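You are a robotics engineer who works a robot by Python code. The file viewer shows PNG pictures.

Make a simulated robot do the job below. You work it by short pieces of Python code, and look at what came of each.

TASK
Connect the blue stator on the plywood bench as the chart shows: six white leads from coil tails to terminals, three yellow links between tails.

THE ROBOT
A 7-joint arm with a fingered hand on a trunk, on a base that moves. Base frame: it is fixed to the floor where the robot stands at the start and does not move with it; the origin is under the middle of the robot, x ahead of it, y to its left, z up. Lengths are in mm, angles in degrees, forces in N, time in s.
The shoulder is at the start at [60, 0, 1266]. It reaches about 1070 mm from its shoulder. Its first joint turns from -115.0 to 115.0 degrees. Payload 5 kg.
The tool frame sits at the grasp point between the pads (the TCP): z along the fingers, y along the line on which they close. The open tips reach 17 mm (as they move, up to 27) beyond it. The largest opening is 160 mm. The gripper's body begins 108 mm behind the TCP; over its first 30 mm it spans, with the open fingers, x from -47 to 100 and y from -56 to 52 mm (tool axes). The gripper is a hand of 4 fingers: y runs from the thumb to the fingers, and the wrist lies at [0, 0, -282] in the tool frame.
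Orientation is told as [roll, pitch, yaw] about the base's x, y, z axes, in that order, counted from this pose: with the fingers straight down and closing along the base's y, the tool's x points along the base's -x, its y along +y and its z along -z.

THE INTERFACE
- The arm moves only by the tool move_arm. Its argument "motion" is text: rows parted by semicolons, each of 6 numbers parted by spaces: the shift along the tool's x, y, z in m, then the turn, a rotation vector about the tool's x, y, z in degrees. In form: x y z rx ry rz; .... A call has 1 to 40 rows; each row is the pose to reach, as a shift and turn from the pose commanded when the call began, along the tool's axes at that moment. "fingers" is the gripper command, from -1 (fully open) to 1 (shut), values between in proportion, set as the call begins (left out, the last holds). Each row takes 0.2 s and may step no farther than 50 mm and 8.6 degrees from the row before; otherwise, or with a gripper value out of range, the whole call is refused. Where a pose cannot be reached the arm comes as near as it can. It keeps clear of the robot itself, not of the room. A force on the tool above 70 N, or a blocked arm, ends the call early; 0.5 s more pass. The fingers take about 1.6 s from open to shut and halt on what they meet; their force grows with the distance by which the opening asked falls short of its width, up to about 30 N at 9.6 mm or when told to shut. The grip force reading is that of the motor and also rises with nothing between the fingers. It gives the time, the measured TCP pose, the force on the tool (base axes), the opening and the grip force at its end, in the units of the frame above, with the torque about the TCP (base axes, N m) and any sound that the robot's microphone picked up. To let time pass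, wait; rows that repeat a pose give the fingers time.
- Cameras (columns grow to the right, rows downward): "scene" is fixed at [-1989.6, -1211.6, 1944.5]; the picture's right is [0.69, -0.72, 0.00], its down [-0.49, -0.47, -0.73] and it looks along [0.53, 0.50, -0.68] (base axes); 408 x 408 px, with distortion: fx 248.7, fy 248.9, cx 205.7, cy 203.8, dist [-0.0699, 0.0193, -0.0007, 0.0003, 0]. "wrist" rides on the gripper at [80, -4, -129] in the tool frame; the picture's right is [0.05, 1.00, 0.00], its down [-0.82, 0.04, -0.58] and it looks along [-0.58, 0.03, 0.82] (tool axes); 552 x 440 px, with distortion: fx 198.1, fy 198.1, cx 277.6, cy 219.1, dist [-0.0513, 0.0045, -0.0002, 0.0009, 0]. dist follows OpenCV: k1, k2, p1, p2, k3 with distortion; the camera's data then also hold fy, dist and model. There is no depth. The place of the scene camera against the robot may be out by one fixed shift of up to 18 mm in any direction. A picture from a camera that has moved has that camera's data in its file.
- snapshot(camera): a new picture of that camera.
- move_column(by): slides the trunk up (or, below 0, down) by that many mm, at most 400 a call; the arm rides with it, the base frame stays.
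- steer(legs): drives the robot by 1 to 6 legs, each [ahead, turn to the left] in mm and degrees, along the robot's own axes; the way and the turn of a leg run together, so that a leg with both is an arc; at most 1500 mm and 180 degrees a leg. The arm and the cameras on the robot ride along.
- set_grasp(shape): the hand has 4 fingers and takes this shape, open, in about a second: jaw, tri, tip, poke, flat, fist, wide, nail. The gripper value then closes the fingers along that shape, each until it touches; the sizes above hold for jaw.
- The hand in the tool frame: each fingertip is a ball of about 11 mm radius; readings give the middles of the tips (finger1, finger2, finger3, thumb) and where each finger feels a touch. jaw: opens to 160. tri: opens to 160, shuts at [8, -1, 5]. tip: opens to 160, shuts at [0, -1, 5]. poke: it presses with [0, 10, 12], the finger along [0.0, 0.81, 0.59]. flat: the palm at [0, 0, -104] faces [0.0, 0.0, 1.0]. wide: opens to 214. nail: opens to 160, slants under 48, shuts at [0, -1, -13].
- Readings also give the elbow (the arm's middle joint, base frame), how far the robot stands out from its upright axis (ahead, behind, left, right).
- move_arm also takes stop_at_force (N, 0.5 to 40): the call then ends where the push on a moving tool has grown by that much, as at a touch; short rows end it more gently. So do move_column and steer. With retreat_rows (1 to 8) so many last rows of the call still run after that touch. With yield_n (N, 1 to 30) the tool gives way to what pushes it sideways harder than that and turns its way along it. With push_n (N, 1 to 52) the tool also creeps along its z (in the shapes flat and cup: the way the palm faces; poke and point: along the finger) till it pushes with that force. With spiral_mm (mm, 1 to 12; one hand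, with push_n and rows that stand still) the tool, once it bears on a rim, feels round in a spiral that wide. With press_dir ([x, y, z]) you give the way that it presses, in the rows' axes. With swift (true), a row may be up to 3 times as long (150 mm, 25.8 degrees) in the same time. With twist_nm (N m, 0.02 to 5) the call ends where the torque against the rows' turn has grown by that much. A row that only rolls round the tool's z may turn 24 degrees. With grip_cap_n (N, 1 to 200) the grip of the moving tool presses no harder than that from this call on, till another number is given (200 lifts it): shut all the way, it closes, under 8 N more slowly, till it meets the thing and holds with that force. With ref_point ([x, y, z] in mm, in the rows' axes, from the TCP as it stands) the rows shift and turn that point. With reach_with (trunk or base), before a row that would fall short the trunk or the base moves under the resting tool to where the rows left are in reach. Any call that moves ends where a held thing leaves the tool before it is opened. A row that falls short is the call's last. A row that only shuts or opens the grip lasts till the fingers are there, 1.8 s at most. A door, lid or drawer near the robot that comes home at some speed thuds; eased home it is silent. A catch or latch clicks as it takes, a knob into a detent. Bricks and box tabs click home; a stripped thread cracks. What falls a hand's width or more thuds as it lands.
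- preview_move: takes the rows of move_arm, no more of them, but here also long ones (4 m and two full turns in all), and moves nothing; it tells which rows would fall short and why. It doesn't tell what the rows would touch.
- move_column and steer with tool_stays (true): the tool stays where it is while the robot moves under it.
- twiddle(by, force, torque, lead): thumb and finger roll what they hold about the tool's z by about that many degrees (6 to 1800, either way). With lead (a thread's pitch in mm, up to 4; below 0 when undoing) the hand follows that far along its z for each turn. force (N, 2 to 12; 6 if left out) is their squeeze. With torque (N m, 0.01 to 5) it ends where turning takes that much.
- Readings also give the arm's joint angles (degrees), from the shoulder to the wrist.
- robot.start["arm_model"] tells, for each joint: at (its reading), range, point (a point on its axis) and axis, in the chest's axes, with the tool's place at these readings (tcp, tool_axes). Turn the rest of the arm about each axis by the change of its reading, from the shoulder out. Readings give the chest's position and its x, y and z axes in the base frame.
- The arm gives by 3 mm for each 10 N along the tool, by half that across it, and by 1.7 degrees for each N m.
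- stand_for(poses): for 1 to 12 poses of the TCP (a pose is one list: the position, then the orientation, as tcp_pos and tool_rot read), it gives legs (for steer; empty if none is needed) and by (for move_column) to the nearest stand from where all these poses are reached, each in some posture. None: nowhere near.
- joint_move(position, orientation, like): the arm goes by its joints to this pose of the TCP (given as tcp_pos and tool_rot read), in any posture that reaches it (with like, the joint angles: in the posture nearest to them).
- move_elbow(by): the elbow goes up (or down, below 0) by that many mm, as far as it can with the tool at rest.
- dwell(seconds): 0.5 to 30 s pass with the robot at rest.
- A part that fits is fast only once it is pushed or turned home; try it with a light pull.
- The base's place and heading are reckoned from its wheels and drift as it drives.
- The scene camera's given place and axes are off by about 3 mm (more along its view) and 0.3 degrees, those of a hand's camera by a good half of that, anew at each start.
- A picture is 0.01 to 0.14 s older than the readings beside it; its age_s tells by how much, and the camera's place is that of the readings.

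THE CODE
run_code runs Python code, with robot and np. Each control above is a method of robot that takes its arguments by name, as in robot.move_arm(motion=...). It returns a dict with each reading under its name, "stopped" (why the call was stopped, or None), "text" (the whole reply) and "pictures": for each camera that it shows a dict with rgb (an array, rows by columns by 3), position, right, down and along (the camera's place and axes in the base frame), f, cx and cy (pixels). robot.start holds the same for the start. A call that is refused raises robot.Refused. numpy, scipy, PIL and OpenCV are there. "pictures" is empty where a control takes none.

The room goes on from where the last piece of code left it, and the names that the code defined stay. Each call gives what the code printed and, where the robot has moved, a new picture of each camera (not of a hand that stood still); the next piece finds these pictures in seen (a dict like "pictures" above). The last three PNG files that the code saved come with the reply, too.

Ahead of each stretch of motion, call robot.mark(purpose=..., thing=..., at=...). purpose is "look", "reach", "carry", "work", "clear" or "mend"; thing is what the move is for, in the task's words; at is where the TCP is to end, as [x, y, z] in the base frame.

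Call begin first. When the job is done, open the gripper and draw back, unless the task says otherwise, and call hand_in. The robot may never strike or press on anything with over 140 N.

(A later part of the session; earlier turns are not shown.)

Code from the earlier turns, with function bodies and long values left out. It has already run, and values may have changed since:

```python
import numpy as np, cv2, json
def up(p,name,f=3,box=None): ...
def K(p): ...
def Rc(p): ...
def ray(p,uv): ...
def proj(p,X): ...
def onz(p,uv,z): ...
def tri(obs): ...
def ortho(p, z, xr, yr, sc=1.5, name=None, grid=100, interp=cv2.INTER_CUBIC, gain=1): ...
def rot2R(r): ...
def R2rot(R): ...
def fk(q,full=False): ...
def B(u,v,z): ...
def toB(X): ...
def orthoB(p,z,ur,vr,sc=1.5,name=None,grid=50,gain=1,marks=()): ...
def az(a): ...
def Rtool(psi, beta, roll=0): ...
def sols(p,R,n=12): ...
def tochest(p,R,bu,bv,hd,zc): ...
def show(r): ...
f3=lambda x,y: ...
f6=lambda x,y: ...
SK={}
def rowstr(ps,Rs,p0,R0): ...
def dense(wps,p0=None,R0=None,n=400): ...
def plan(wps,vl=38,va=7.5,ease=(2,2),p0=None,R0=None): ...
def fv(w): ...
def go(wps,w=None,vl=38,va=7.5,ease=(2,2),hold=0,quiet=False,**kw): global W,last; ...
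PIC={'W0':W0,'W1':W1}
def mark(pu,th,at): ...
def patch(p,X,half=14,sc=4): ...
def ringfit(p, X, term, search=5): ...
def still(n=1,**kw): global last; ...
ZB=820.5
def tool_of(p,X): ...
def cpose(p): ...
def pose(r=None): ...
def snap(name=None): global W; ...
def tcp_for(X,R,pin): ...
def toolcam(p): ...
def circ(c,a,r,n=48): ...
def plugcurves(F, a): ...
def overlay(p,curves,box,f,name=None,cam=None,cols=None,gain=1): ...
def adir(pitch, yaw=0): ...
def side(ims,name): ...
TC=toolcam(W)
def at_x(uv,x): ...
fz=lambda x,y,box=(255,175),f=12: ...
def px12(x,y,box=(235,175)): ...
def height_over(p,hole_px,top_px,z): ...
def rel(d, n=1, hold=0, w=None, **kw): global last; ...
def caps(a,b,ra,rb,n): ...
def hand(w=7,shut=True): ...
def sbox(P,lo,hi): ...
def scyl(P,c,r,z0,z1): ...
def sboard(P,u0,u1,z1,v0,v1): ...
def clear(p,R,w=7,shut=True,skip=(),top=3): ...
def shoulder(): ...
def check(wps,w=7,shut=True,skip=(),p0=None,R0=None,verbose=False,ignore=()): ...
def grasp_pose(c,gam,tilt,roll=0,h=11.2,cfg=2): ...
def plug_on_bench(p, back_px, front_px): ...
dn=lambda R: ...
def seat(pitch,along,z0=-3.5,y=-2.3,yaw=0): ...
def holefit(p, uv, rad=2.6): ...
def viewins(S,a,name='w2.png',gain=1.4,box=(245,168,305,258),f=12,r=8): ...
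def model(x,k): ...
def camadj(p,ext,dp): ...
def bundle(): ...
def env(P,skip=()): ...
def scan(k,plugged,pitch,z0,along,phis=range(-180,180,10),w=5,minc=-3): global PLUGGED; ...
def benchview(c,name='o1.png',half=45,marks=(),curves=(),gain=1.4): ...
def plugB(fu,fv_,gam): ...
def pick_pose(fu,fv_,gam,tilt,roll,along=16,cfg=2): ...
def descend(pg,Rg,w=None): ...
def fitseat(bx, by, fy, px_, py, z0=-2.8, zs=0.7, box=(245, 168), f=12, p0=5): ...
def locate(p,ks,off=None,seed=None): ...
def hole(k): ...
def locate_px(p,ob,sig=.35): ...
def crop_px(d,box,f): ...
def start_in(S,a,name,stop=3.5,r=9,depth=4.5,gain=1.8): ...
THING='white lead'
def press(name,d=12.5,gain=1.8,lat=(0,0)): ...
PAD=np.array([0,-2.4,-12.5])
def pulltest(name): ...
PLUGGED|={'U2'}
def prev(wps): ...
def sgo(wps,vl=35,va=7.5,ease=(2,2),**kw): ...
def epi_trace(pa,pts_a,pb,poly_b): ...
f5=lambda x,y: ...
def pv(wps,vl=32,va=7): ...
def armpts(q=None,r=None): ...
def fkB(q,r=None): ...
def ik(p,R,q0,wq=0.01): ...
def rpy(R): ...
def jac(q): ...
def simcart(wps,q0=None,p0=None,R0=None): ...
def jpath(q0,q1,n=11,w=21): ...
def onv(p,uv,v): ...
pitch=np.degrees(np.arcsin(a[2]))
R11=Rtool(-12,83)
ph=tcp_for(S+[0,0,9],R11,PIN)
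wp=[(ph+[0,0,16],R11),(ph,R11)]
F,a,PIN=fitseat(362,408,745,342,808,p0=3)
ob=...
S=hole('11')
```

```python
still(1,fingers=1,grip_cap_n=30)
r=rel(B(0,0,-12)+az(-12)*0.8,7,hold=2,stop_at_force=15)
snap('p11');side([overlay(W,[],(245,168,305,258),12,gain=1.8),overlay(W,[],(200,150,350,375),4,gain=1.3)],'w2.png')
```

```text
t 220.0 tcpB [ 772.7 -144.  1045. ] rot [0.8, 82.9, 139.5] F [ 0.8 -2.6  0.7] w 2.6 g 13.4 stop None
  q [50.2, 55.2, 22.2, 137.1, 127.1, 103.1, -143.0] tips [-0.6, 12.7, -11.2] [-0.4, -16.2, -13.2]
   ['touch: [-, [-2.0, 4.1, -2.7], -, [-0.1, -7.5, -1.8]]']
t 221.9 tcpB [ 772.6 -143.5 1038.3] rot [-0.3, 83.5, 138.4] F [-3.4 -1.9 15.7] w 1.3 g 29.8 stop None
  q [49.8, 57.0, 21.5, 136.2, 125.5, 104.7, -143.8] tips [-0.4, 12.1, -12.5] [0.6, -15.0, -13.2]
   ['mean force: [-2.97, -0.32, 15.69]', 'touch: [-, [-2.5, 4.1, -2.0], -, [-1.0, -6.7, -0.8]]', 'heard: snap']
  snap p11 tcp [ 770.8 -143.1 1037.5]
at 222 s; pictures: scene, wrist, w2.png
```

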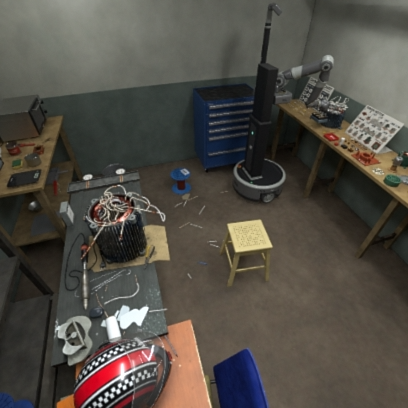

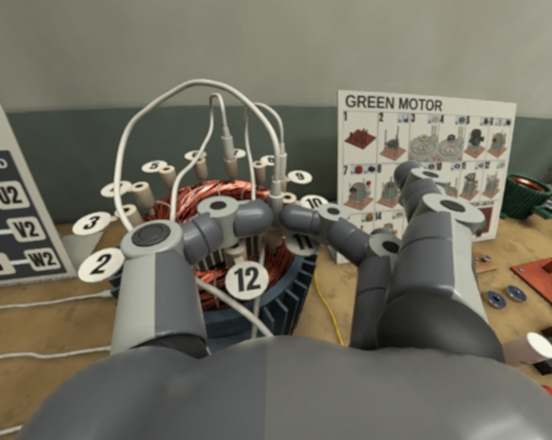

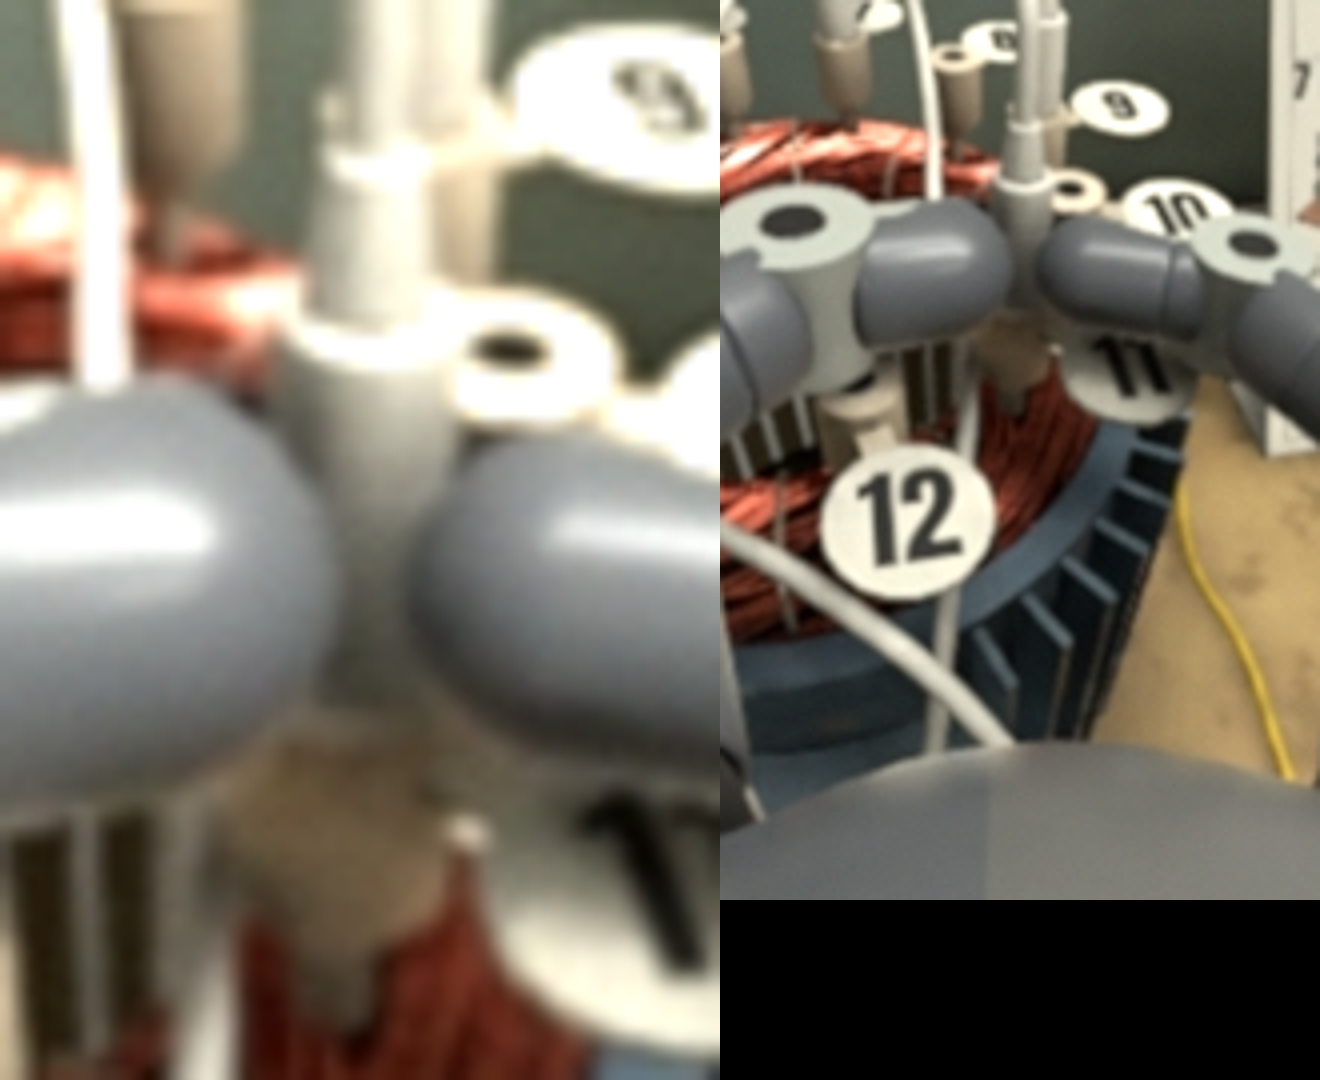

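```python
r=rel(B(0,0,6.0),3,hold=2)
snap('q11')
if 'pop' not in r['text']:
    PLUGGED.add('11')
    t,R=pose();pe=t+[0,0,105]-az(-12)*75
    mark('clear',THING,pe)
    rel(B(0,0,0.0),1,hold=0,w=20)
    wp=[(t+[0,0,12]-az(-12)*14,R),(t+[0,0,50]-az(-12)*50,Rtool(-8,68)),(pe,Rtool(5,45))]
    check(wp,20,False);print(pv(wp));sgo(wp,vl=20,va=5,ease=(1,1))
    snap('r11');up(W,'w1.png',2)
```

```text
t 223.0 tcpB [ 772.7 -143.4 1038.3] rot [0.4, 82.9, 139.0] F [-4.8 -0.9  0.2] w 1.3 g 29.5 stop None
  q [49.8, 56.5, 21.5, 136.5, 126.0, 104.1, -143.5] tips [-0.4, 12.1, -12.5] [0.6, -15.0, -13.2]
   ['mean force: [-4.42, 1.14, 0.54]', 'touch: [-, [-2.1, 3.8, -2.5], -, [-1.9, -6.3, -1.7]]']
  snap q11 tcp [ 772.  -142.4 1036.9]
t 224.9 tcpB [ 772.8 -143.4 1038.3] rot [0.4, 82.9, 138.9] F [-0.7 -0.2 -0.5] w 20.3 g 0.1 stop None
  q [49.7, 56.6, 21.5, 136.5, 126.0, 104.4, -143.6] tips [-0.4, 20.8, -11.5] [-0.1, -23.2, -13.8]
   ['mean force: [-0.33, 0.15, -0.23]']
n 16 wrist dist 289 348 min at 7 [(8.8, 'thumb', 'tails', 0), (11.0, 'f2', 'plug11', 0), (15.7, 'f2', 'tags', 0), (34.8, 'palm', 'plugW1', 0), (40.7, 'thumb', 'coil', 0)]
(9, 'would fall short: row 4, 5, 6 (row 4: joint 4 at its end (1 is at the shoulder); short by 14.0 mm and 4.0 degrees; another posture of the arm reaches the last pose; with ')
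Traceback (most recent call last):
  File "code129", line 9, in <module>
    check(wp,20,False);print(pv(wp));sgo(wp,vl=20,va=5,ease=(1,1))
                                     ~~~^^^^^^^^^^^^^^^^^^^^^^^^^^
  File "code77", line 4, in sgo
    if not tx.startswith('every row'): raise RuntimeError(tx)
                                       ^^^^^^^^^^^^^^^^^^^^^^
RuntimeError: would fall short: row 5, 6, 7, 8 (row 5: joint 4 at its end (1 is at the shoulder); short by 14.0 mm and 5.0 degrees; another posture of the arm reaches the last pose; with reach_with the robot looks for a place from which the rows are in reach)
at 225 s; pictures: scene, wrist
```

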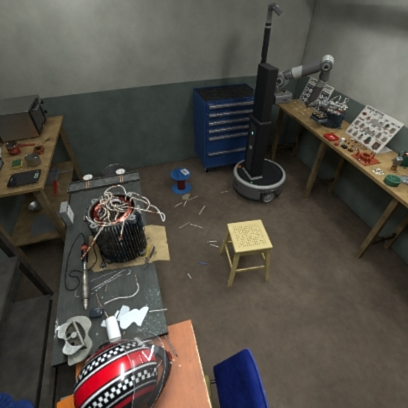

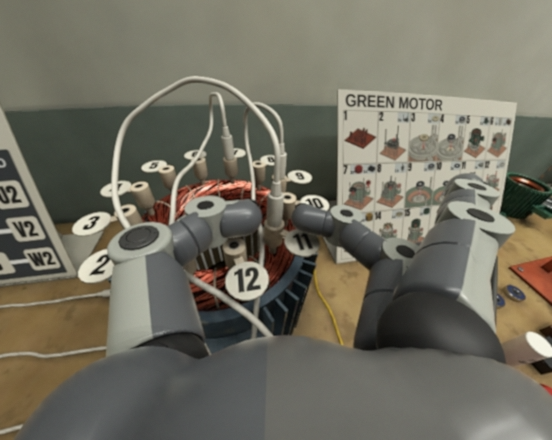

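```python
t,R=pose();pe=B(690,-130,1160)
wp=[(t+[0,0,10]-az(-12)*14,Rtool(-8,82)),(B(735,-150,1090),Rtool(12,68)),(pe,Rtool(35,35))]
check(wp,20,False);print(pv(wp))
mark('clear',THING,pe)
sgo(wp,vl=22,va=6,ease=(1,1))
snap('r11');up(W,'w1.png',2)
```

```text
n 23 wrist dist 341 448 min at 3 [(8.3, 'thumb', 'tails', 0), (10.5, 'f2', 'plug11', 0), (15.2, 'f2', 'tags', 0), (35.8, 'palm', 'plugW1', 0), (40.3, 'thumb', 'coil', 0)]
(12, 'every row is in reach')
t 228.0 tcpB [ 692.1 -127.7 1162.3] rot [0.5, 35.1, -174.4] F [ 0.2  0.5 -0.9] w 20.4 g 0.0 stop None
  q [45.8, 11.9, 7.5, 122.0, 33.8, 52.6, -30.9] tips [-0.4, 20.8, -11.5] [-0.1, -23.2, -13.8]
  rows 13 err [2.1 2.3 2.3] [-0.4  -0.14 -0.19]
   ["joints allow a turn about the tool's z of: [210.0, -220.0]"]
  snap r11 tcp [ 693.  -129.1 1162.6]
at 228 s; pictures: scene, wrist, w1.png
```

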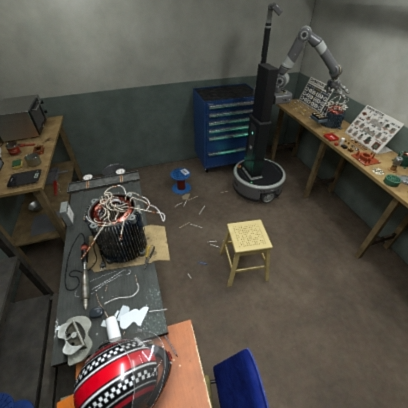

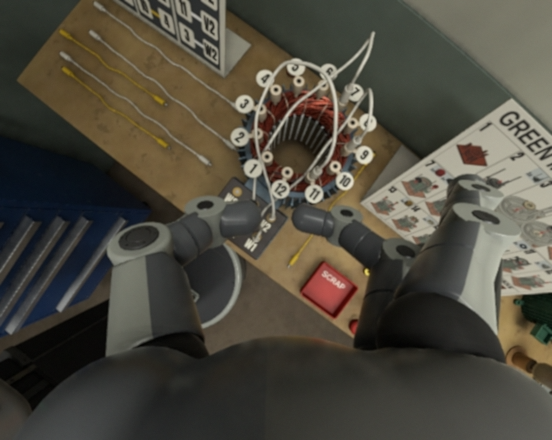

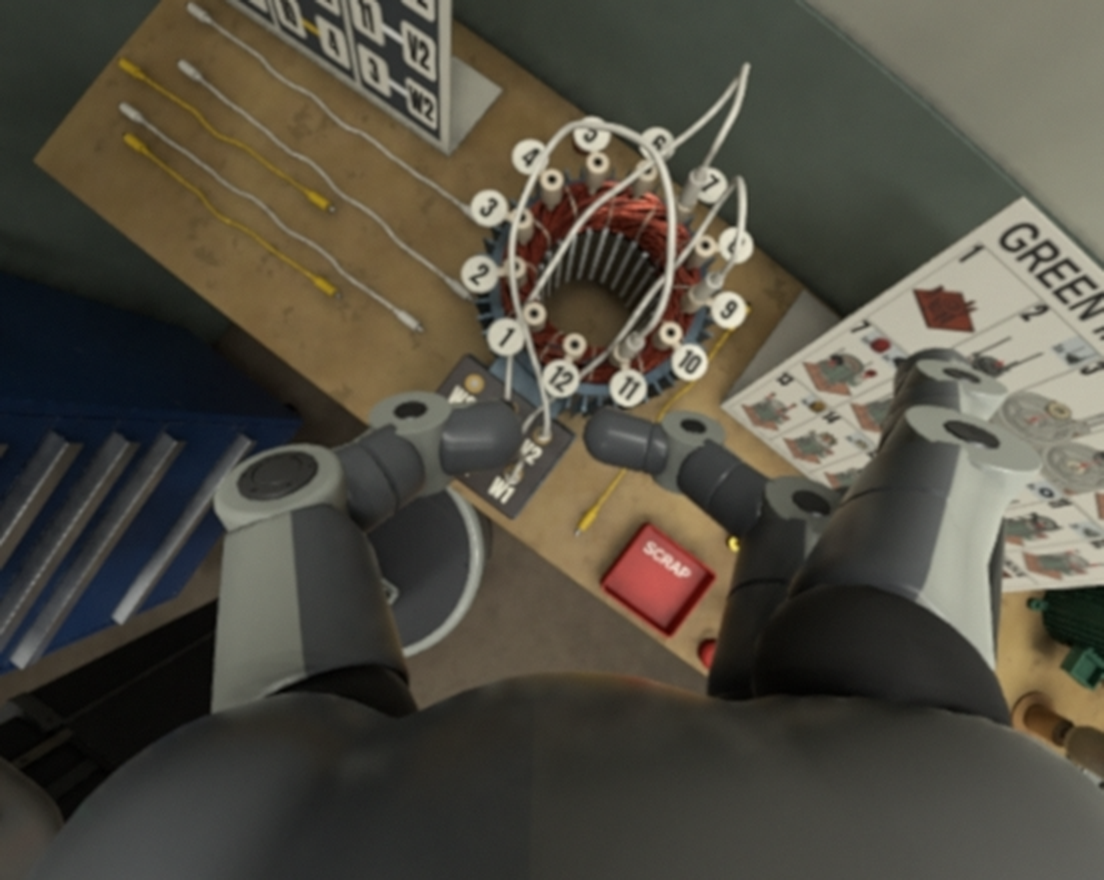

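```python
h=lambda L:[(x/2-.25,y/2-.25) for x,y in L]
cA=h([(650,325),(668,280),(672,230),(668,185),(650,148),(620,127),(590,122),(560,133),(535,170),(518,215),(512,265),(520,315),(535,360),(547,400)])
cB=[(276,180),(274,150),(266,125),(250,104),(225,87),(200,78),(185,80),(160,97),(135,116),(123,133),(118,165),(116,200),(122,220),(150,255),(195,282),(230,303),(265,332)]
C_V2=epi_trace(W,cA,PIC['q11'],cB)
cA=h([(705,165),(730,120),(746,70),(725,98),(690,130),(650,163),(610,195),(578,222),(550,262),(528,298)])
cB=[(225,130),(222,105),(216,94),(212,98),(212,130),(205,155),(192,168),(178,182),(173,200),(173,222)]
C_U2=epi_trace(W,cA,PIC['q11'],cB)
cA=h([(722,265),(742,235),(743,200),(738,180),(725,198),(700,232),(675,268),(650,300),(615,345)])
cB=[(283,140),(281,120),(270,108),(257,103),(248,112),(247,140),(250,170),(252,195),(258,230),(262,255)]
C_W1=epi_trace(W,cA,PIC['q11'],cB)
up(PIC['q11'],'w2.png',4,(90,60,340,350));up(W,'w1.png',5,(220,20,400,240))
```

```text
[ 783. -141. 1064.] 0.3 | [ 797. -132. 1095.] 0.0 | [ 815. -117. 1106.] 0.7 | [ 831. -102. 1110.] 0.4 | [ 842.  -81. 1108.] 1.8 | [ 852.  -57. 1095.] 1.8 | [ 851.  -37. 1084.] 1.4 | [ 847.  -19. 1065.] 0.8 | [943.  78. 832.] 0.1 | [ 797.  -23. 1041.] 0.0 | [ 757.  -51. 1070.] 0.1 | [ 747.  -62. 1018.] 0.0 | [ 728.  -90. 1009.] 0.3 | [ 700. -120. 1120.] 0.8 | 
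[ 897. -106. 1057.] 0.0 | [ 911. -103. 1081.] 0.3 | [ 992.  -85. 1039.] 0.0 | [ 974.  -84. 1029.] 0.0 | [ 949.  -75. 1013.] 0.2 | [ 908.  -66. 1011.] 0.5 | [ 860.  -60. 1022.] 0.5 | [ 832.  -52. 1015.] 0.2 | [ 794.  -56. 1014.] 3.0 | [ 753.  -70. 1050.] 10.6 | 
[ 830. -153. 1085.] 0.1 | [ 3021.  -436. -1828.] 0.2 | [1103. -152.  803.] 0.1 | [ 912. -131. 1047.] 1.7 | [ 897. -130. 1044.] 0.2 | [ 833. -130. 1092.] 0.1 | [ 801. -131. 1102.] 0.0 | [ 837. -132.  972.] 0.1 | [ 787. -132.  971.] 0.2 |
at 228 s; pictures: w2.png, w1.png
```

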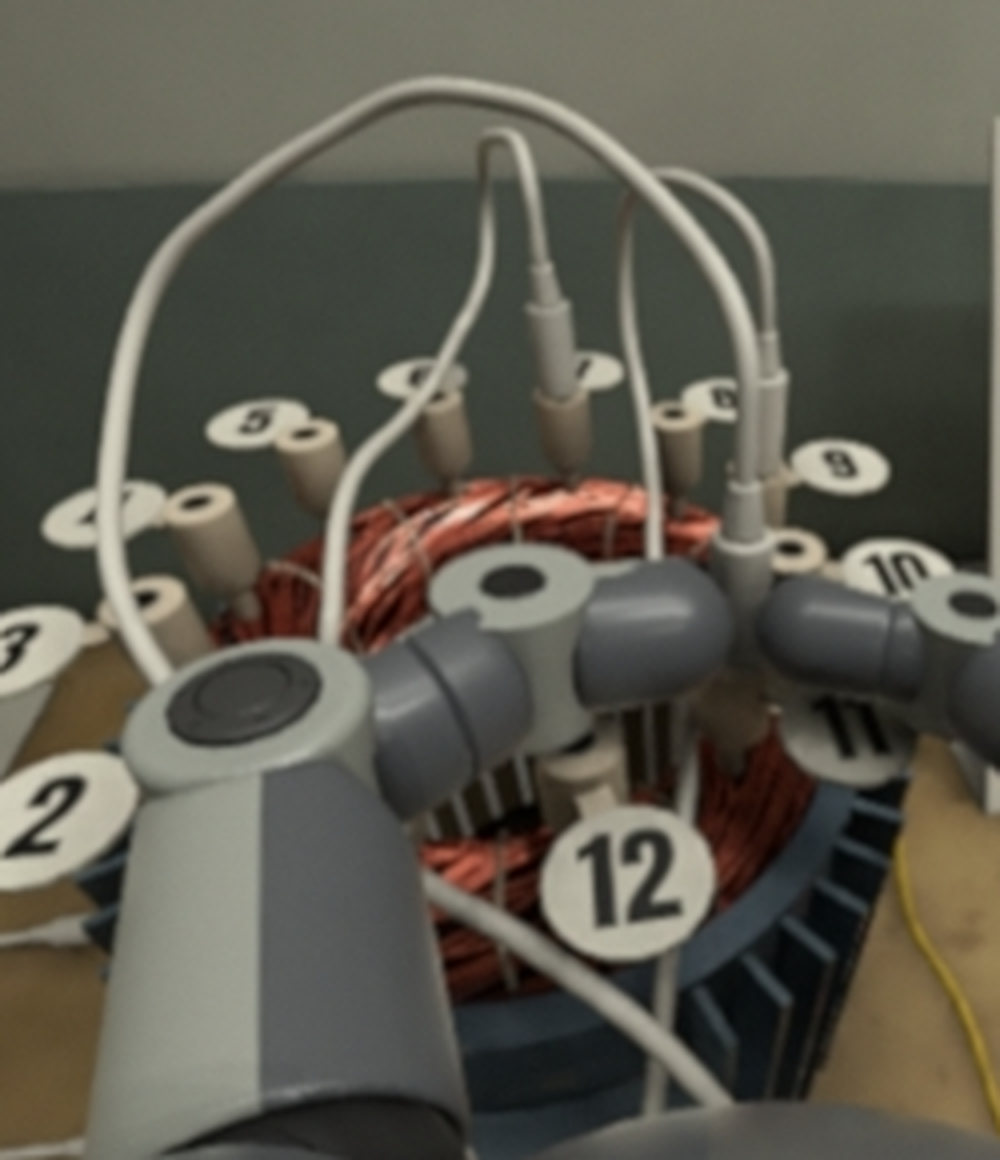

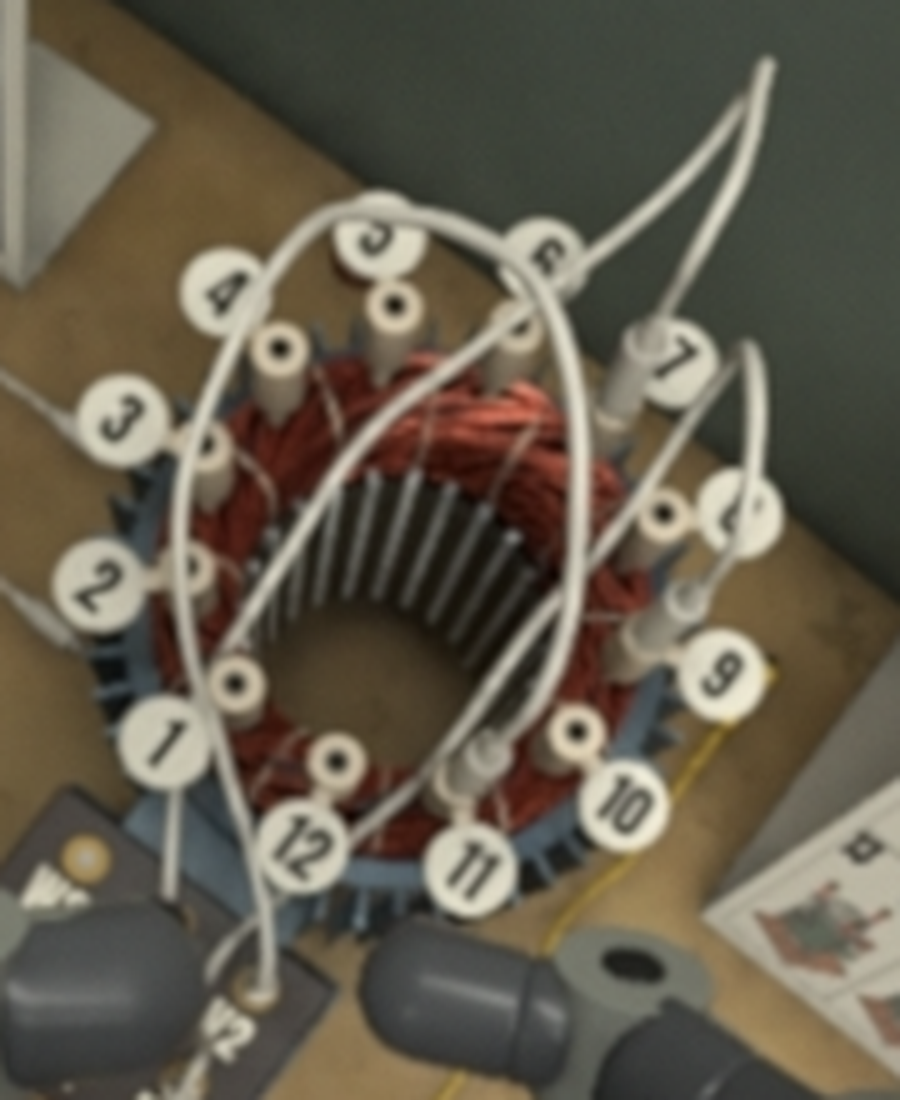

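```python
def scan2(k,plugged,pitch,z0,along,phis=range(-180,180,15),minc=0,wopen=16,w=5):
    global PLUGGED
    old=PLUGGED;PLUGGED=set(plugged)-{k};F_,a_=seat(pitch,along,z0);o=[]
    for ph in phis:
        R=Rtool(ph,90-pitch);p=SK[k]-R@F_
        c=min([clear(p+[0,0,dz],R,w,True,top=1)[0] for dz in (0,12)]+[clear(p,R,wopen,False,top=1)[0]]);wd=np.linalg.norm(p-282*R[:,2]-shoulder())
        if c[0]>minc: o.append('%d:%.0f%s'%(ph,c[0],'' if 325<wd<775 else '(wd%d)'%wd))
    PLUGGED=old;print(k,'pitch',pitch,' '.join(o))
P0=set(PLUGGED);ALL=set(SK)
for k in ['5','4','6','8']:
    for nm,pl in (('now',P0),('all',ALL)):
        print('--',k,nm)
        for pt in (20,35,50,65,80): scan2(k,pl,pt,-12.5,21)
```

```text
-- 5 now
5 pitch 20 
5 pitch 35 -45:2 -30:2 60:2 75:10 90:6 105:10 120:10(wd813)
5 pitch 50 -135:6 60:8 75:10 90:10 105:10 120:10(wd775) 135:3(wd801)
5 pitch 65 -180:1 -165:4 -150:10 -135:10 60:8 75:10 90:10 105:10 120:10 135:10 150:10 165:8
5 pitch 80 -180:5 -165:3 -150:10 -135:7 -120:6 -45:4 60:7 75:10 90:10 105:10 120:10 135:10 150:10 165:10
-- 5 all
5 pitch 20 
5 pitch 35 90:4 105:6 120:10(wd813)
5 pitch 50 90:4 105:10 120:10(wd775) 135:3(wd801)
5 pitch 65 90:3 105:10 120:10 135:10 150:10 165:6
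5 pitch 80 90:2 105:9 120:10 135:10 150:10 165:7
-- 4 now
4 pitch 20 -120:4 -105:0
4 pitch 35 -135:5(wd780) -120:10 -105:7 -15:2 0:2 105:6 120:5(wd777) 135:1(wd809)
4 pitch 50 -150:10 -135:10 -120:10 -105:10 0:1 90:8 105:10 120:10 135:10 150:8(wd784)
4 pitch 65 -180:10 -165:10 -150:10 -135:10 -120:10 -105:10 0:1 90:8 105:10 120:10 135:10 150:10 165:10
4 pitch 80 -180:10 -165:10 -150:10 -135:10 -120:10 -105:7 -90:6 -30:1 0:4 30:1 90:7 105:10 120:10 135:10 150:10 165:10
-- 4 all
4 pitch 20 
4 pitch 35 120:4(wd777) 135:1(wd809)
4 pitch 50 120:4 135:10 150:8(wd784)
4 pitch 65 -180:10 -165:6 120:3 135:10 150:10 165:10
4 pitch 80 -180:10 -165:7 120:2 135:9 150:10 165:10
-- 6 now
6 pitch 20 
6 pitch 35 -75:2 -60:2 45:5 60:5 75:6 90:10 105:10(wd801)
6 pitch 50 -60:1 45:6 60:10 75:10 90:10 105:10 120:10(wd802)
6 pitch 65 -60:1 45:8 60:10 75:10 90:10 105:10 120:10 135:6(wd776)
6 pitch 80 -150:2 -90:1 -60:4 -30:1 30:1 45:9 60:10 75:10 90:10 105:10 120:10 135:7
-- 6 all
6 pitch 20 
6 pitch 35 60:4 75:6 90:10 105:10(wd801)
6 pitch 50 60:4 75:10 90:10 105:10 120:10(wd802)
6 pitch 65 60:3 75:10 90:10 105:10 120:10 135:6(wd776)
6 pitch 80 60:2 75:9 90:10 105:10 120:10 135:7
-- 8 now
8 pitch 20 45:2 60:7 75:1
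8 pitch 35 -120:2 0:4 15:6 30:10 45:10 60:10 75:2
8 pitch 50 -120:1 0:4 15:10 30:10 45:10 60:10 75:4
8 pitch 65 -120:1 0:3 15:10 30:10 45:10 60:10 75:6
8 pitch 80 -150:1 -135:4 -120:4 -90:1 0:2 15:9 30:10 45:10 60:10 75:7
-- 8 all
8 pitch 20 
8 pitch 35 0:4 15:6 30:10 45:10
8 pitch 50 0:4 15:10 30:10 45:10 60:10
8 pitch 65 0:3 15:10 30:10 45:10 60:10 75:6
8 pitch 80 0:2 15:9 30:10 45:10 60:10 75:7
at 228 s; pictures: none, as the robot has not moved
```

```python
for k in ['1','2','3','10','12','W2','V1','U1','4','5']:
    for nm,pl in (('now',P0),('all',ALL)):
        print('--',k,nm)
        for pt in (5,15,25): scan2(k,pl,pt,-2.8,14,phis=range(-180,180,10),minc=-1,w=3)
```

```text
-- 1 now
1 pitch 5 -110:1 -100:5 -90:4 -80:3 -70:2 -60:2 -50:2 -40:3 -30:4 -20:5
1 pitch 15 -140:1 -130:5 -120:5 -110:7 -100:7 -90:7 -80:6 -70:5 -60:5 -50:5 -40:5 -30:7 -20:7(wd316)
1 pitch 25 -160:8(wd775) -150:8 -140:8 -130:8 -120:8 -110:8 -100:8 -90:8 -80:8 -70:8 -60:8 -50:8 -40:8 -30:8 -20:8(wd312) -10:2(wd309) 80:-0 90:2
-- 1 all
1 pitch 5 -20:4
1 pitch 15 -20:3(wd316)
1 pitch 25 -130:3 -20:2(wd312) -10:2(wd309)
-- 2 now
2 pitch 5 -120:4 -110:3 -100:2 -90:2 -80:2 -70:3 -60:4 -50:5
2 pitch 15 -120:7 -110:6 -100:5 -90:5 -80:5 -70:5 -60:7 -50:7
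2 pitch 25 -150:8(wd775) -140:8 -130:8 -120:8 -110:8 -100:8 -90:8 -80:8 -70:8 -60:8 -50:8 -40:2
-- 2 all
2 pitch 5 -50:4
2 pitch 15 -50:3
2 pitch 25 -50:2 -40:2
-- 3 now
3 pitch 5 -110:2 -100:3 -90:4 -80:5
3 pitch 15 -120:5 -110:5 -100:5 -90:7 -80:7
3 pitch 25 -140:4(wd786) -130:8 -120:8 -110:8 -100:8 -90:8 -80:8 -70:2 20:-0 30:2
-- 3 all
3 pitch 5 -80:4
3 pitch 15 -80:3
3 pitch 25 -80:2 -70:2
-- 10 now
10 pitch 5 -20:1 -10:5 0:1 70:4
10 pitch 15 -50:1 -40:5 -30:5 -20:7 -10:6 0:1 70:3
10 pitch 25 -70:-1 -60:4 -50:8 -40:8 -30:8 -20:8 -10:6 0:2 70:2 80:2
-- 10 all
10 pitch 5 70:4
10 pitch 15 70:3
10 pitch 25 -40:3 70:2 80:2
-- 12 now
12 pitch 5 -80:1 -70:5 -60:4 -50:3 -40:2 -30:2 -20:2 -10:3 0:4 10:5
12 pitch 15 -110:1 -100:5 -90:5 -80:7 -70:7 -60:7 -50:6 -40:5 -30:5 -20:5(wd321) -10:5(wd323) 0:7 10:7
12 pitch 25 -140:1 -130:8 -120:8 -110:8 -100:8 -90:8 -80:8 -70:8 -60:8 -50:8 -40:8 -30:8 -20:8(wd317) -10:8(wd320) 0:8 10:8 20:2
-- 12 all
12 pitch 5 10:4
12 pitch 15 10:3
12 pitch 25 -100:3 10:2 20:2
-- W2 now
W2 pitch 5 
W2 pitch 15 
W2 pitch 25 
-- W2 all
W2 pitch 5 
W2 pitch 15 
W2 pitch 25 
-- V1 now
V1 pitch 5 -80:3 -70:3 -60:3 -50:3 -40:3 -30:3 -20:3 -10:3
V1 pitch 15 -80:6 -70:6 -60:6 -50:6 -40:6(wd319) -30:6(wd300) -20:6(wd292) -10:4(wd296)
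V1 pitch 25 -80:5 -70:8 -60:8 -50:8(wd324) -40:8(wd295) -30:8(wd276) -20:8(wd268) -10:3(wd272)
-- V1 all
V1 pitch 5 
V1 pitch 15 
V1 pitch 25 
-- U1 now
U1 pitch 5 -110:2 -100:3 -90:3 -80:3 -70:4 -60:4 -50:4 -40:4
U1 pitch 15 -110:1 -100:6 -90:6 -80:6 -70:6 -60:6 -50:6 -40:6
U1 pitch 25 -110:2 -100:8 -90:8 -80:8 -70:8 -60:8 -50:8 -40:8(wd302) -30:3(wd277)
-- U1 all
U1 pitch 5 -80:3 -70:4 -60:4 -50:4 -40:4
U1 pitch 15 -80:6 -70:6 -60:6 -50:6 -40:6
U1 pitch 25 -80:5 -70:8 -60:8 -50:8 -40:8(wd302) -30:3(wd277)
-- 4 now
4 pitch 5 
4 pitch 15 -110:7
4 pitch 25 -120:8 -110:8 -100:2 -10:-0 0:2 120:2(wd806)
-- 4 all
4 pitch 5 
4 pitch 15 -110:3
4 pitch 25 -110:2 -100:2
-- 5 now
5 pitch 5 
5 pitch 15 
5 pitch 25 -40:-0 -30:2 110:3(wd813)
-- 5 all
5 pitch 5 
5 pitch 15 
5 pitch 25 110:3(wd813)
at 228 s; pictures: none, as the robot has not moved
```

```python
for nm,pl in (('now',P0),('+V1',P0|{'V1'}),('all',ALL)):
    print('--',nm)
    for pt in (5,20,35,50,65,80): scan2('W2',pl,pt,-12.5,21,phis=range(-180,180,10),minc=-2)
for ph in range(-120,-40,10):
  for pt in (5,15):
    F_,a_=seat(pt,14,-2.8);R=Rtool(ph,90-pt);p=SK['W2']-R@F_
    print(ph,pt,clear(p,R,3,True),clear(p+[0,0,12],R,3,True,top=1))
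```

```text
-- now
W2 pitch 5 
W2 pitch 20 
W2 pitch 35 
W2 pitch 50 
W2 pitch 65 -60:0
W2 pitch 80 
-- +V1
W2 pitch 5 
W2 pitch 20 
W2 pitch 35 
W2 pitch 50 
W2 pitch 65 -60:0
W2 pitch 80 
-- all
W2 pitch 5 
W2 pitch 20 
W2 pitch 35 
W2 pitch 50 
W2 pitch 65 -60:0
W2 pitch 80 
-120 5 [(-26.4, 'thumb', 'stator'), (-21.5, 'thumb', 'coil'), (4.3, 'thumb', 'board')] [(-21.5, 'thumb', 'coil')]
-120 15 [(-22.4, 'thumb', 'stator'), (-21.9, 'thumb', 'coil'), (1.8, 'palm', 'tags')] [(-21.9, 'thumb', 'coil')]
-110 5 [(-26.1, 'thumb', 'stator'), (-9.2, 'thumb', 'coil'), (-1.8, 'f3', 'box')] [(-14.8, 'thumb', 'stator')]
-110 15 [(-20.5, 'thumb', 'stator'), (-9.9, 'thumb', 'coil'), (1.0, 'f3', 'box')] [(-12.3, 'thumb', 'stator')]
-100 5 [(-14.9, 'thumb', 'stator'), (-2.2, 'f3', 'box'), (1.3, 'f3', 'board')] [(-14.1, 'thumb', 'stator')]
-100 15 [(-15.8, 'thumb', 'stator'), (-1.9, 'f3', 'box'), (1.8, 'f3', 'board')] [(-10.2, 'thumb', 'stator')]
-90 5 [(-4.4, 'thumb', 'stator'), (-1.0, 'f3', 'box'), (2.0, 'f3', 'board')] [(-4.4, 'thumb', 'stator')]
-90 15 [(-4.9, 'thumb', 'stator'), (0.8, 'f3', 'box'), (2.9, 'f3', 'board')] [(-4.4, 'thumb', 'stator')]
-80 5 [(-2.7, 'f3', 'box'), (-0.4, 'f3', 'board'), (2.4, 'thumb', 'stator')] [(-0.4, 'f3', 'board')]
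-80 15 [(-0.2, 'f3', 'box'), (1.0, 'f3', 'board'), (2.1, 'thumb', 'stator')] [(2.1, 'thumb', 'stator')]
-70 5 [(-5.7, 'f3', 'box'), (-2.5, 'f3', 'board'), (9.0, 'thumb', 'stator')] [(-2.5, 'f3', 'board')]
-70 15 [(-4.1, 'f3', 'box'), (-0.7, 'f3', 'board'), (8.6, 'thumb', 'stator')] [(-0.7, 'f3', 'board')]
-60 5 [(-10.4, 'f3', 'board'), (-8.1, 'f3', 'box'), (15.9, 'thumb', 'stator')] [(-10.4, 'f3', 'board')]
-60 15 [(-8.2, 'f3', 'box'), (-7.7, 'f3', 'board'), (15.4, 'thumb', 'stator')] [(-7.7, 'f3', 'board')]
-50 5 [(-16.1, 'f3', 'board'), (-8.1, 'f3', 'box'), (12.9, 'f1', 'plugW1')] [(-14.6, 'f3', 'board')]
-50 15 [(-15.8, 'f3', 'board'), (-8.2, 'f3', 'box'), (8.4, 'f1', 'plugW1')] [(-14.7, 'f3', 'board')]
at 228 s; pictures: none, as the robot has not moved
```

```python
side([orthoB(W,ZB+5.7,(540,800),(-420,-160),3,None,grid=20,gain=1.3),orthoB(W,855,(540,800),(-420,-160),3,None,grid=20,gain=1.3)],'o1.png')
ptsA=[(648,522),(717,577),(669,636),(601,581)]
print([toB(onz(W,(x/2-.25,y/2-.25),855)).round(0) for x,y in ptsA])
up(W,'w1.png',8,(280,240,380,330))
for nm in PIC:
    p=PIC[nm];uv=proj(p,B(630,-340,850));d=(B(630,-340,850)-p['position'])@p['along']
    if 0<uv[0]<552 and 0<uv[1]<335 and d>0: print(nm,uv.round(0),int(d),end='; ')
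```

```text
[array([ 681., -289.,  855.]), array([ 678., -397.,  855.]), array([ 587., -394.,  855.]), array([ 592., -287.,  855.])]
W1 [110.  79.] 375; W2 [194. 196.] 409; W3 [311. 253.] 231; W4 [317. 296.] 197; W5 [318. 294.] 199; W6 [313. 275.] 218; W7 [325. 299.] 191; W8 [327. 309.] 182; W9 [326. 310.] 182; W10 [321. 284.] 205; W37 [247. 301.] 512; W38 [274. 306.] 532; W39 [267. 324.] 509; W40 [267. 324.] 508; W41 [266. 308.] 523; W55 [424. 321.] 285; m2 [259. 293.] 619; h3 [245. 309.] 532; g3 [249. 325.] 510; l3 [249. 310.] 528; r3 [374. 312.] 316; r11 [327. 290.] 468;
at 228 s; pictures: o1.png, w1.png
```

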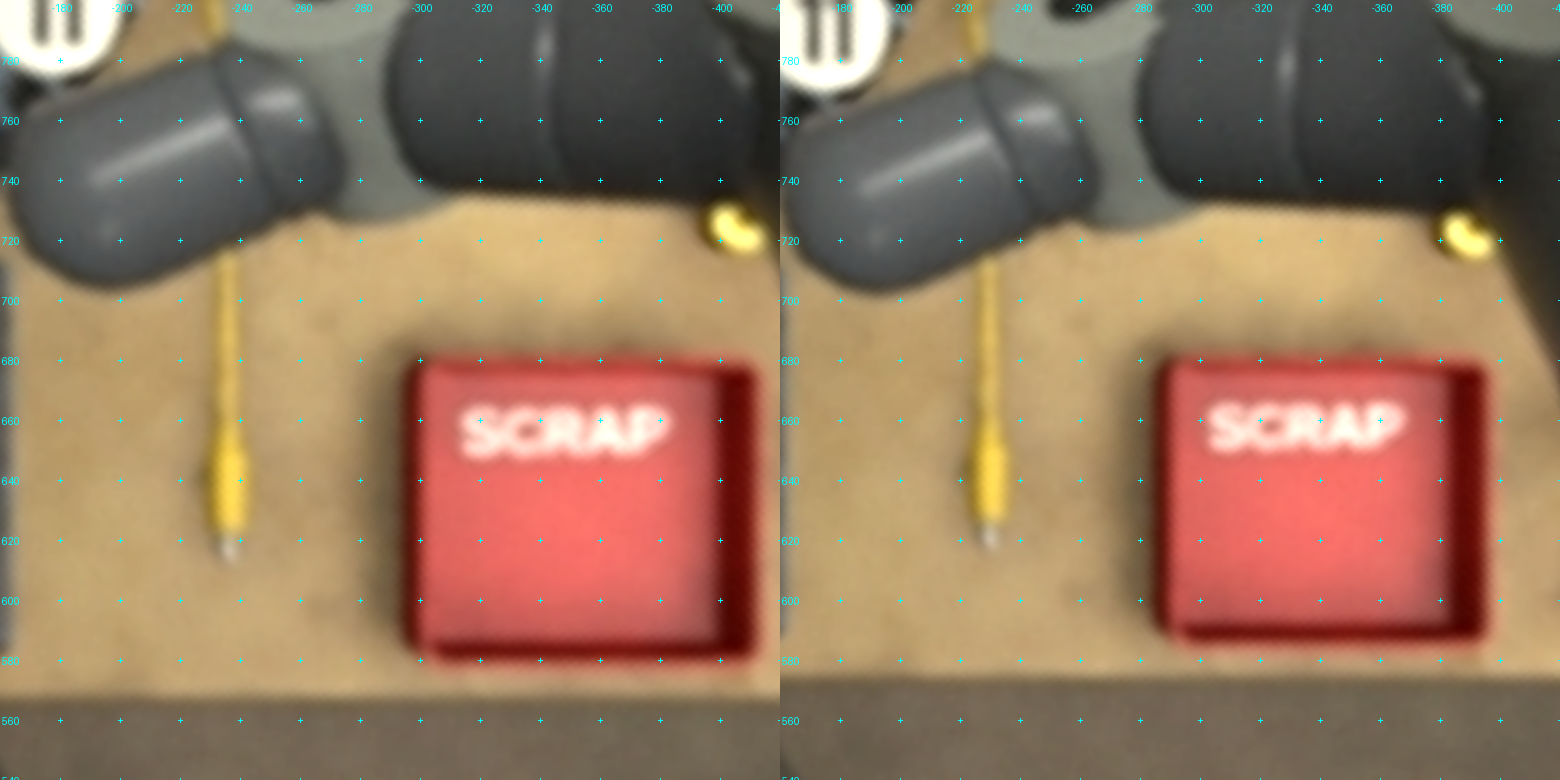

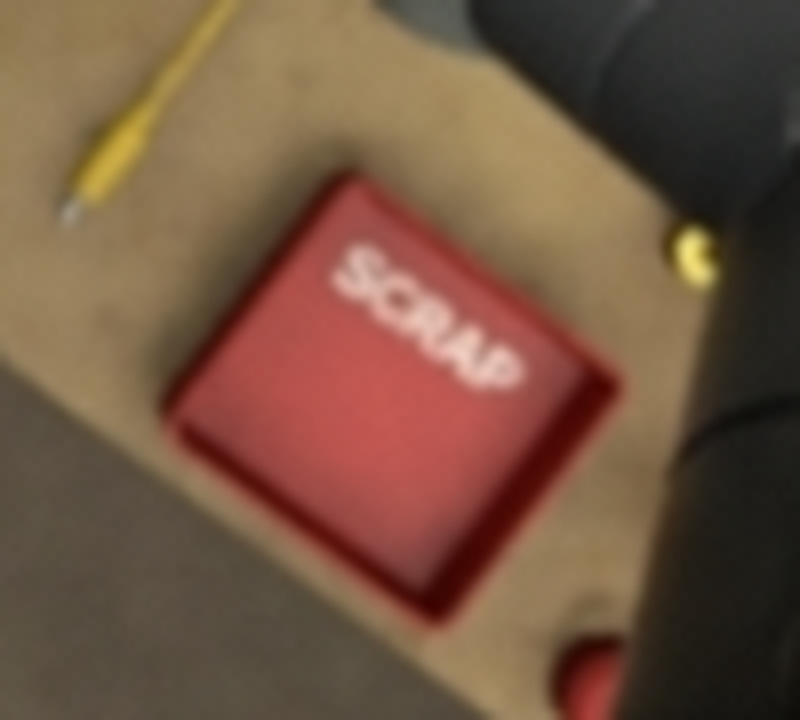

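```python
_env0=env
def env(P,skip=()):
    E=_env0(P,skip)
    E['tray']=np.min([sbox(P,(583,-401,820),(586,-292,847)),sbox(P,(678,-401,820),(681,-292,847)),sbox(P,(583,-295,820),(681,-292,847)),sbox(P,(583,-401,820),(681,-398,847))],0)
    return E
for psi in (0,-10,-20,-25,-30,-35):
    for tilt in (10,20):
        pg,Rg=pick_pose(622.5+14.5-14.5*np.cos(np.radians(psi)),-236.5-14.5*np.sin(np.radians(psi)),180+psi,tilt,7,14.5)
        f=lambda c:[x for x in c if x[2]!='bench'][:2]
        print(psi,tilt,f(min([clear(pg+[0,0,dz],Rg,18,False,top=4) for dz in (0,20,40,60)],key=lambda c:f(c)[0][0])),f(clear(pg,Rg,5,True,top=4)))
for pt in (20,35): scan2('10',PLUGGED,pt,-12.5,19,phis=range(-60,150,10))
for u0 in (545,535):
  for tilt in (25,35):
    for ro in (0,-5):
        R=Rtool(-25,-tilt,ro);p=B(u0,-236,826)-R@PAD;print(u0,tilt,ro,clear(p,R,15,False),clear(p,R,5,True,top=1))
```

```text
0 10 [(-8.1, 'thumb', 'box'), (6.2, 'thumb', 'board')] [(-2.8, 'f1', 'tray'), (-1.7, 'thumb', 'box')]
0 20 [(-7.8, 'thumb', 'box'), (4.8, 'f1', 'tray')] [(-5.2, 'f1', 'tray'), (-0.8, 'thumb', 'box')]
-10 10 [(-5.4, 'thumb', 'box'), (9.0, 'thumb', 'board')] [(-7.1, 'f3', 'tray'), (0.6, 'thumb', 'box')]
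-10 20 [(-3.6, 'thumb', 'box'), (12.2, 'thumb', 'board')] [(-6.7, 'f3', 'tray'), (2.7, 'thumb', 'box')]
-20 10 [(-0.7, 'thumb', 'box'), (13.6, 'thumb', 'board')] [(-4.9, 'f3', 'tray'), (4.8, 'thumb', 'box')]
-20 20 [(1.3, 'f2', 'tray'), (4.6, 'thumb', 'box')] [(-5.6, 'f3', 'tray'), (8.3, 'thumb', 'box')]
-25 10 [(2.5, 'thumb', 'box'), (14.7, 'f2', 'tray')] [(1.0, 'f3', 'tray'), (7.6, 'thumb', 'box')]
-25 20 [(1.9, 'f2', 'tray'), (8.1, 'thumb', 'box')] [(0.6, 'f3', 'tray'), (11.7, 'thumb', 'box')]
-30 10 [(4.7, 'f2', 'tray'), (7.3, 'thumb', 'box')] [(6.7, 'f3', 'tray'), (10.9, 'thumb', 'box')]
-30 20 [(2.9, 'f2', 'tray'), (12.1, 'thumb', 'box')] [(6.7, 'f3', 'tray'), (15.7, 'thumb', 'box')]
-35 10 [(-4.6, 'f1', 'tray'), (11.2, 'thumb', 'box')] [(6.5, 'f1', 'tray'), (14.6, 'thumb', 'box')]
-35 20 [(-4.8, 'f1', 'tray'), (16.5, 'thumb', 'box')] [(4.2, 'f1', 'tray'), (20.0, 'thumb', 'box')]
10 pitch 20 -60:5 -50:8 -40:8 -30:8 -20:8 -10:8 0:8 10:4
10 pitch 35 -60:4 -50:8 -40:8 -30:8 -20:8 -10:8 0:8 10:5
545 25 0 [(-0.6, 'thumb', 'bench'), (15.8, 'f1', 'tray'), (16.2, 'thumb', 'box')] [(-0.2, 'thumb', 'bench')]
545 25 -5 [(2.1, 'thumb', 'bench'), (13.8, 'f1', 'tray'), (18.3, 'thumb', 'box')] [(2.7, 'thumb', 'bench')]
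545 35 0 [(-1.4, 'thumb', 'bench'), (5.4, 'f1', 'tray'), (18.8, 'thumb', 'box')] [(-1.1, 'thumb', 'bench')]
545 35 -5 [(1.4, 'thumb', 'bench'), (1.8, 'f1', 'tray'), (19.9, 'thumb', 'box')] [(1.8, 'f1', 'tray')]
535 25 0 [(3.9, 'thumb', 'bench'), (20.6, 'thumb', 'box'), (23.9, 'f1', 'tray')] [(5.4, 'thumb', 'bench')]
535 25 -5 [(6.8, 'thumb', 'bench'), (21.4, 'f1', 'tray'), (22.9, 'thumb', 'box')] [(7.8, 'thumb', 'bench')]
535 35 0 [(2.7, 'thumb', 'bench'), (5.6, 'cam', 'tray'), (21.3, 'thumb', 'box')] [(4.2, 'thumb', 'bench')]
535 35 -5 [(5.5, 'cam', 'tray'), (5.7, 'thumb', 'bench'), (22.7, 'thumb', 'box')] [(5.5, 'cam', 'tray')]
at 228 s; pictures: none, as the robot has not moved
```

```python
for pt in (35,42,50,60,70): scan2('10',PLUGGED,pt,-12.5,21,phis=range(-180,180,10),minc=-1)
for pt in (25,30,35,42): scan2('8',PLUGGED,pt,-12.5,21,phis=range(-180,180,10),minc=-1)
for pt in (35,50,65): scan2('2',PLUGGED,pt,-12.5,21,phis=range(-180,180,15),minc=-1)
for pt in (35,50,65): scan2('12',PLUGGED,pt,-12.5,21,phis=range(-180,180,15),minc=-1)
for ph in (60,65,70,75,80):
    F_,a_=seat(20,21,-12.5);R=Rtool(ph,70);p=SK['10']-R@F_;print(ph,clear(p,R,5,True,top=2),clear(p,R,13,False,top=2))
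```

```text
10 pitch 35 -70:-1 -60:4 -50:9 -40:10 -30:10 -20:10 -10:10 0:10 10:5
10 pitch 42 -60:4 -50:9 -40:10 -30:10 -20:10 -10:10 0:10 10:6 20:0
10 pitch 50 -180:1(wd780) -60:4 -50:8 -40:10 -30:10 -20:10 -10:10 0:10 10:7 20:2 170:1(wd786)
10 pitch 60 -180:-0 -60:3 -50:8 -40:10 -30:10 -20:10 -10:10 0:10 10:8 20:3 170:3
10 pitch 70 -180:2 -170:-0 -160:2 -150:-1 -60:2 -50:7 -40:10 -30:10 -20:10 -10:10 0:10 10:9 20:4 160:-0 170:5
8 pitch 25 30:6 40:6 50:6 60:7 70:4
8 pitch 30 -120:-0 30:8 40:10 50:9 60:8 70:5
8 pitch 35 -120:2 -10:-1 0:4 10:4 20:5 30:10 40:10 50:10 60:10 70:5
8 pitch 42 -130:-0(wd778) -120:3 0:4 10:9 20:10 30:10 40:10 50:10 60:10 70:6 80:0
2 pitch 35 -180:7(wd776) -165:10 -150:10 -135:10 -120:10 -105:10 -90:10 -75:10 -60:10 -45:7 150:4 165:10(wd778)
2 pitch 50 -180:10 -165:10 -150:10 -135:10 -120:10 -105:10 -90:10 -75:10 -60:10 -45:10 60:1 150:8 165:10
2 pitch 65 -180:10 -165:10 -150:10 -135:10 -120:10 -105:10 -90:10 -75:10 -60:10 -45:10 -30:-0 60:1 150:8 165:10
12 pitch 35 -120:4 -105:10 -90:10 -75:10 -60:10 -45:10 -30:10 -15:10 0:4
12 pitch 50 -120:4 -105:10 -90:10 -75:10 -60:10 -45:10 -30:10 -15:10 0:4 120:1
12 pitch 65 -120:3 -105:10 -90:10 -75:10 -60:10 -45:10 -30:10 -15:10 0:3 120:1
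60 [(-11.5, 'thumb', 'plug11'), (5.7, 'f2', 'plug9')] [(-11.6, 'thumb', 'plug11'), (4.5, 'f2', 'plug9')]
65 [(-8.2, 'thumb', 'plug11'), (3.2, 'f2', 'plug9')] [(-8.8, 'thumb', 'plug11'), (2.4, 'f2', 'plug9')]
70 [(-5.0, 'thumb', 'plug11'), (0.6, 'f2', 'plug9')] [(-6.0, 'thumb', 'plug11'), (-0.3, 'f2', 'plug9')]
75 [(-1.9, 'thumb', 'plug11'), (-1.8, 'f2', 'plug9')] [(-3.2, 'f2', 'plug9'), (-3.1, 'thumb', 'plug11')]
80 [(-5.3, 'f3', 'tags'), (-4.4, 'f2', 'plug9')] [(-6.0, 'f2', 'plug9'), (-0.1, 'thumb', 'plug11')]
at 228 s; pictures: none, as the robot has not moved
```

```python
THING='yellow link'
psi=-28;cY=np.array([637.0,-236.5])
def pickY(c,psi,tilt,roll,along=14.5):
    f=c+along*np.array([np.cos(np.radians(psi+180)),np.sin(np.radians(psi+180))]);return pick_pose(f[0],f[1],psi+180,tilt,roll,along)
pg,Rg=pickY(cY,psi,19,7)
wp=[(B(640,-235,1090),Rtool(5,10,3)),(pg+B(0,-14,130),Rtool(-24,-15,7)),(pg+[0,0,45],Rg)]
check(wp,18,False);print(pv(wp));Q,em=simcart(wp);print(Q[::6].round(0),Q[-1].round(0),em)
mark('reach',THING,pg)
sgo(wp,vl=30,va=6,ease=(1,2),w=18.5)
snap('hy3');benchview((637,-245),half=55,gain=1.5,curves=plugB(622.5,-236.5,180));up(W,'w1.png',2)
```

```text
n 33 wrist dist 449 605 min at 0 [(8.5, 'thumb', 'box', 32), (13.7, 'thumb', 'board', 32), (32.3, 'f1', 'tray', 32), (35.7, 'thumb', 'plugV2', 31), (41.1, 'palm', 'tags', 32)]
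(17, 'every row is in reach')
[[ 45.  12.   7. 122.  32.  52. -28.]
 [ 42.  12.   2. 121.  21.  46.  -7.]
 [ 35.  15.  -5. 119.   8.  42.  16.]
 [ 25.  22. -12. 115.  -4.  44.  38.]
 [ 20.  33. -16. 108.  -8.  51.  52.]
 [ 17.  46. -19.  98.  -9.  60.  61.]
 [ 18.  56. -18.  92.  -7.  61.  64.]] [ 18.  59. -18.  90.  -6.  61.  66.] 0.0034958479888029777
t 232.0 tcpB [ 634.  -238.5  865.1] rot [7.2, -19.2, 120.5] F [-0.3 -0.4  0. ] w 19.3 g 0.0 stop None
  q [18.5, 59.0, -17.3, 90.2, -6.5, 60.8, 65.6] tips [0.1, 20.7, -12.2] [-0.6, -22.0, -14.3]
  rows 18 err [-1.2 -0.8 -3.3] [0.39 0.01 0.34]
   ["joints allow a turn about the tool's z of: [170.0, -270.0]"]
  snap hy3 tcp [ 634.8 -238.   865.3]
at 232 s; pictures: scene, wrist, o1.png, w1.png
```

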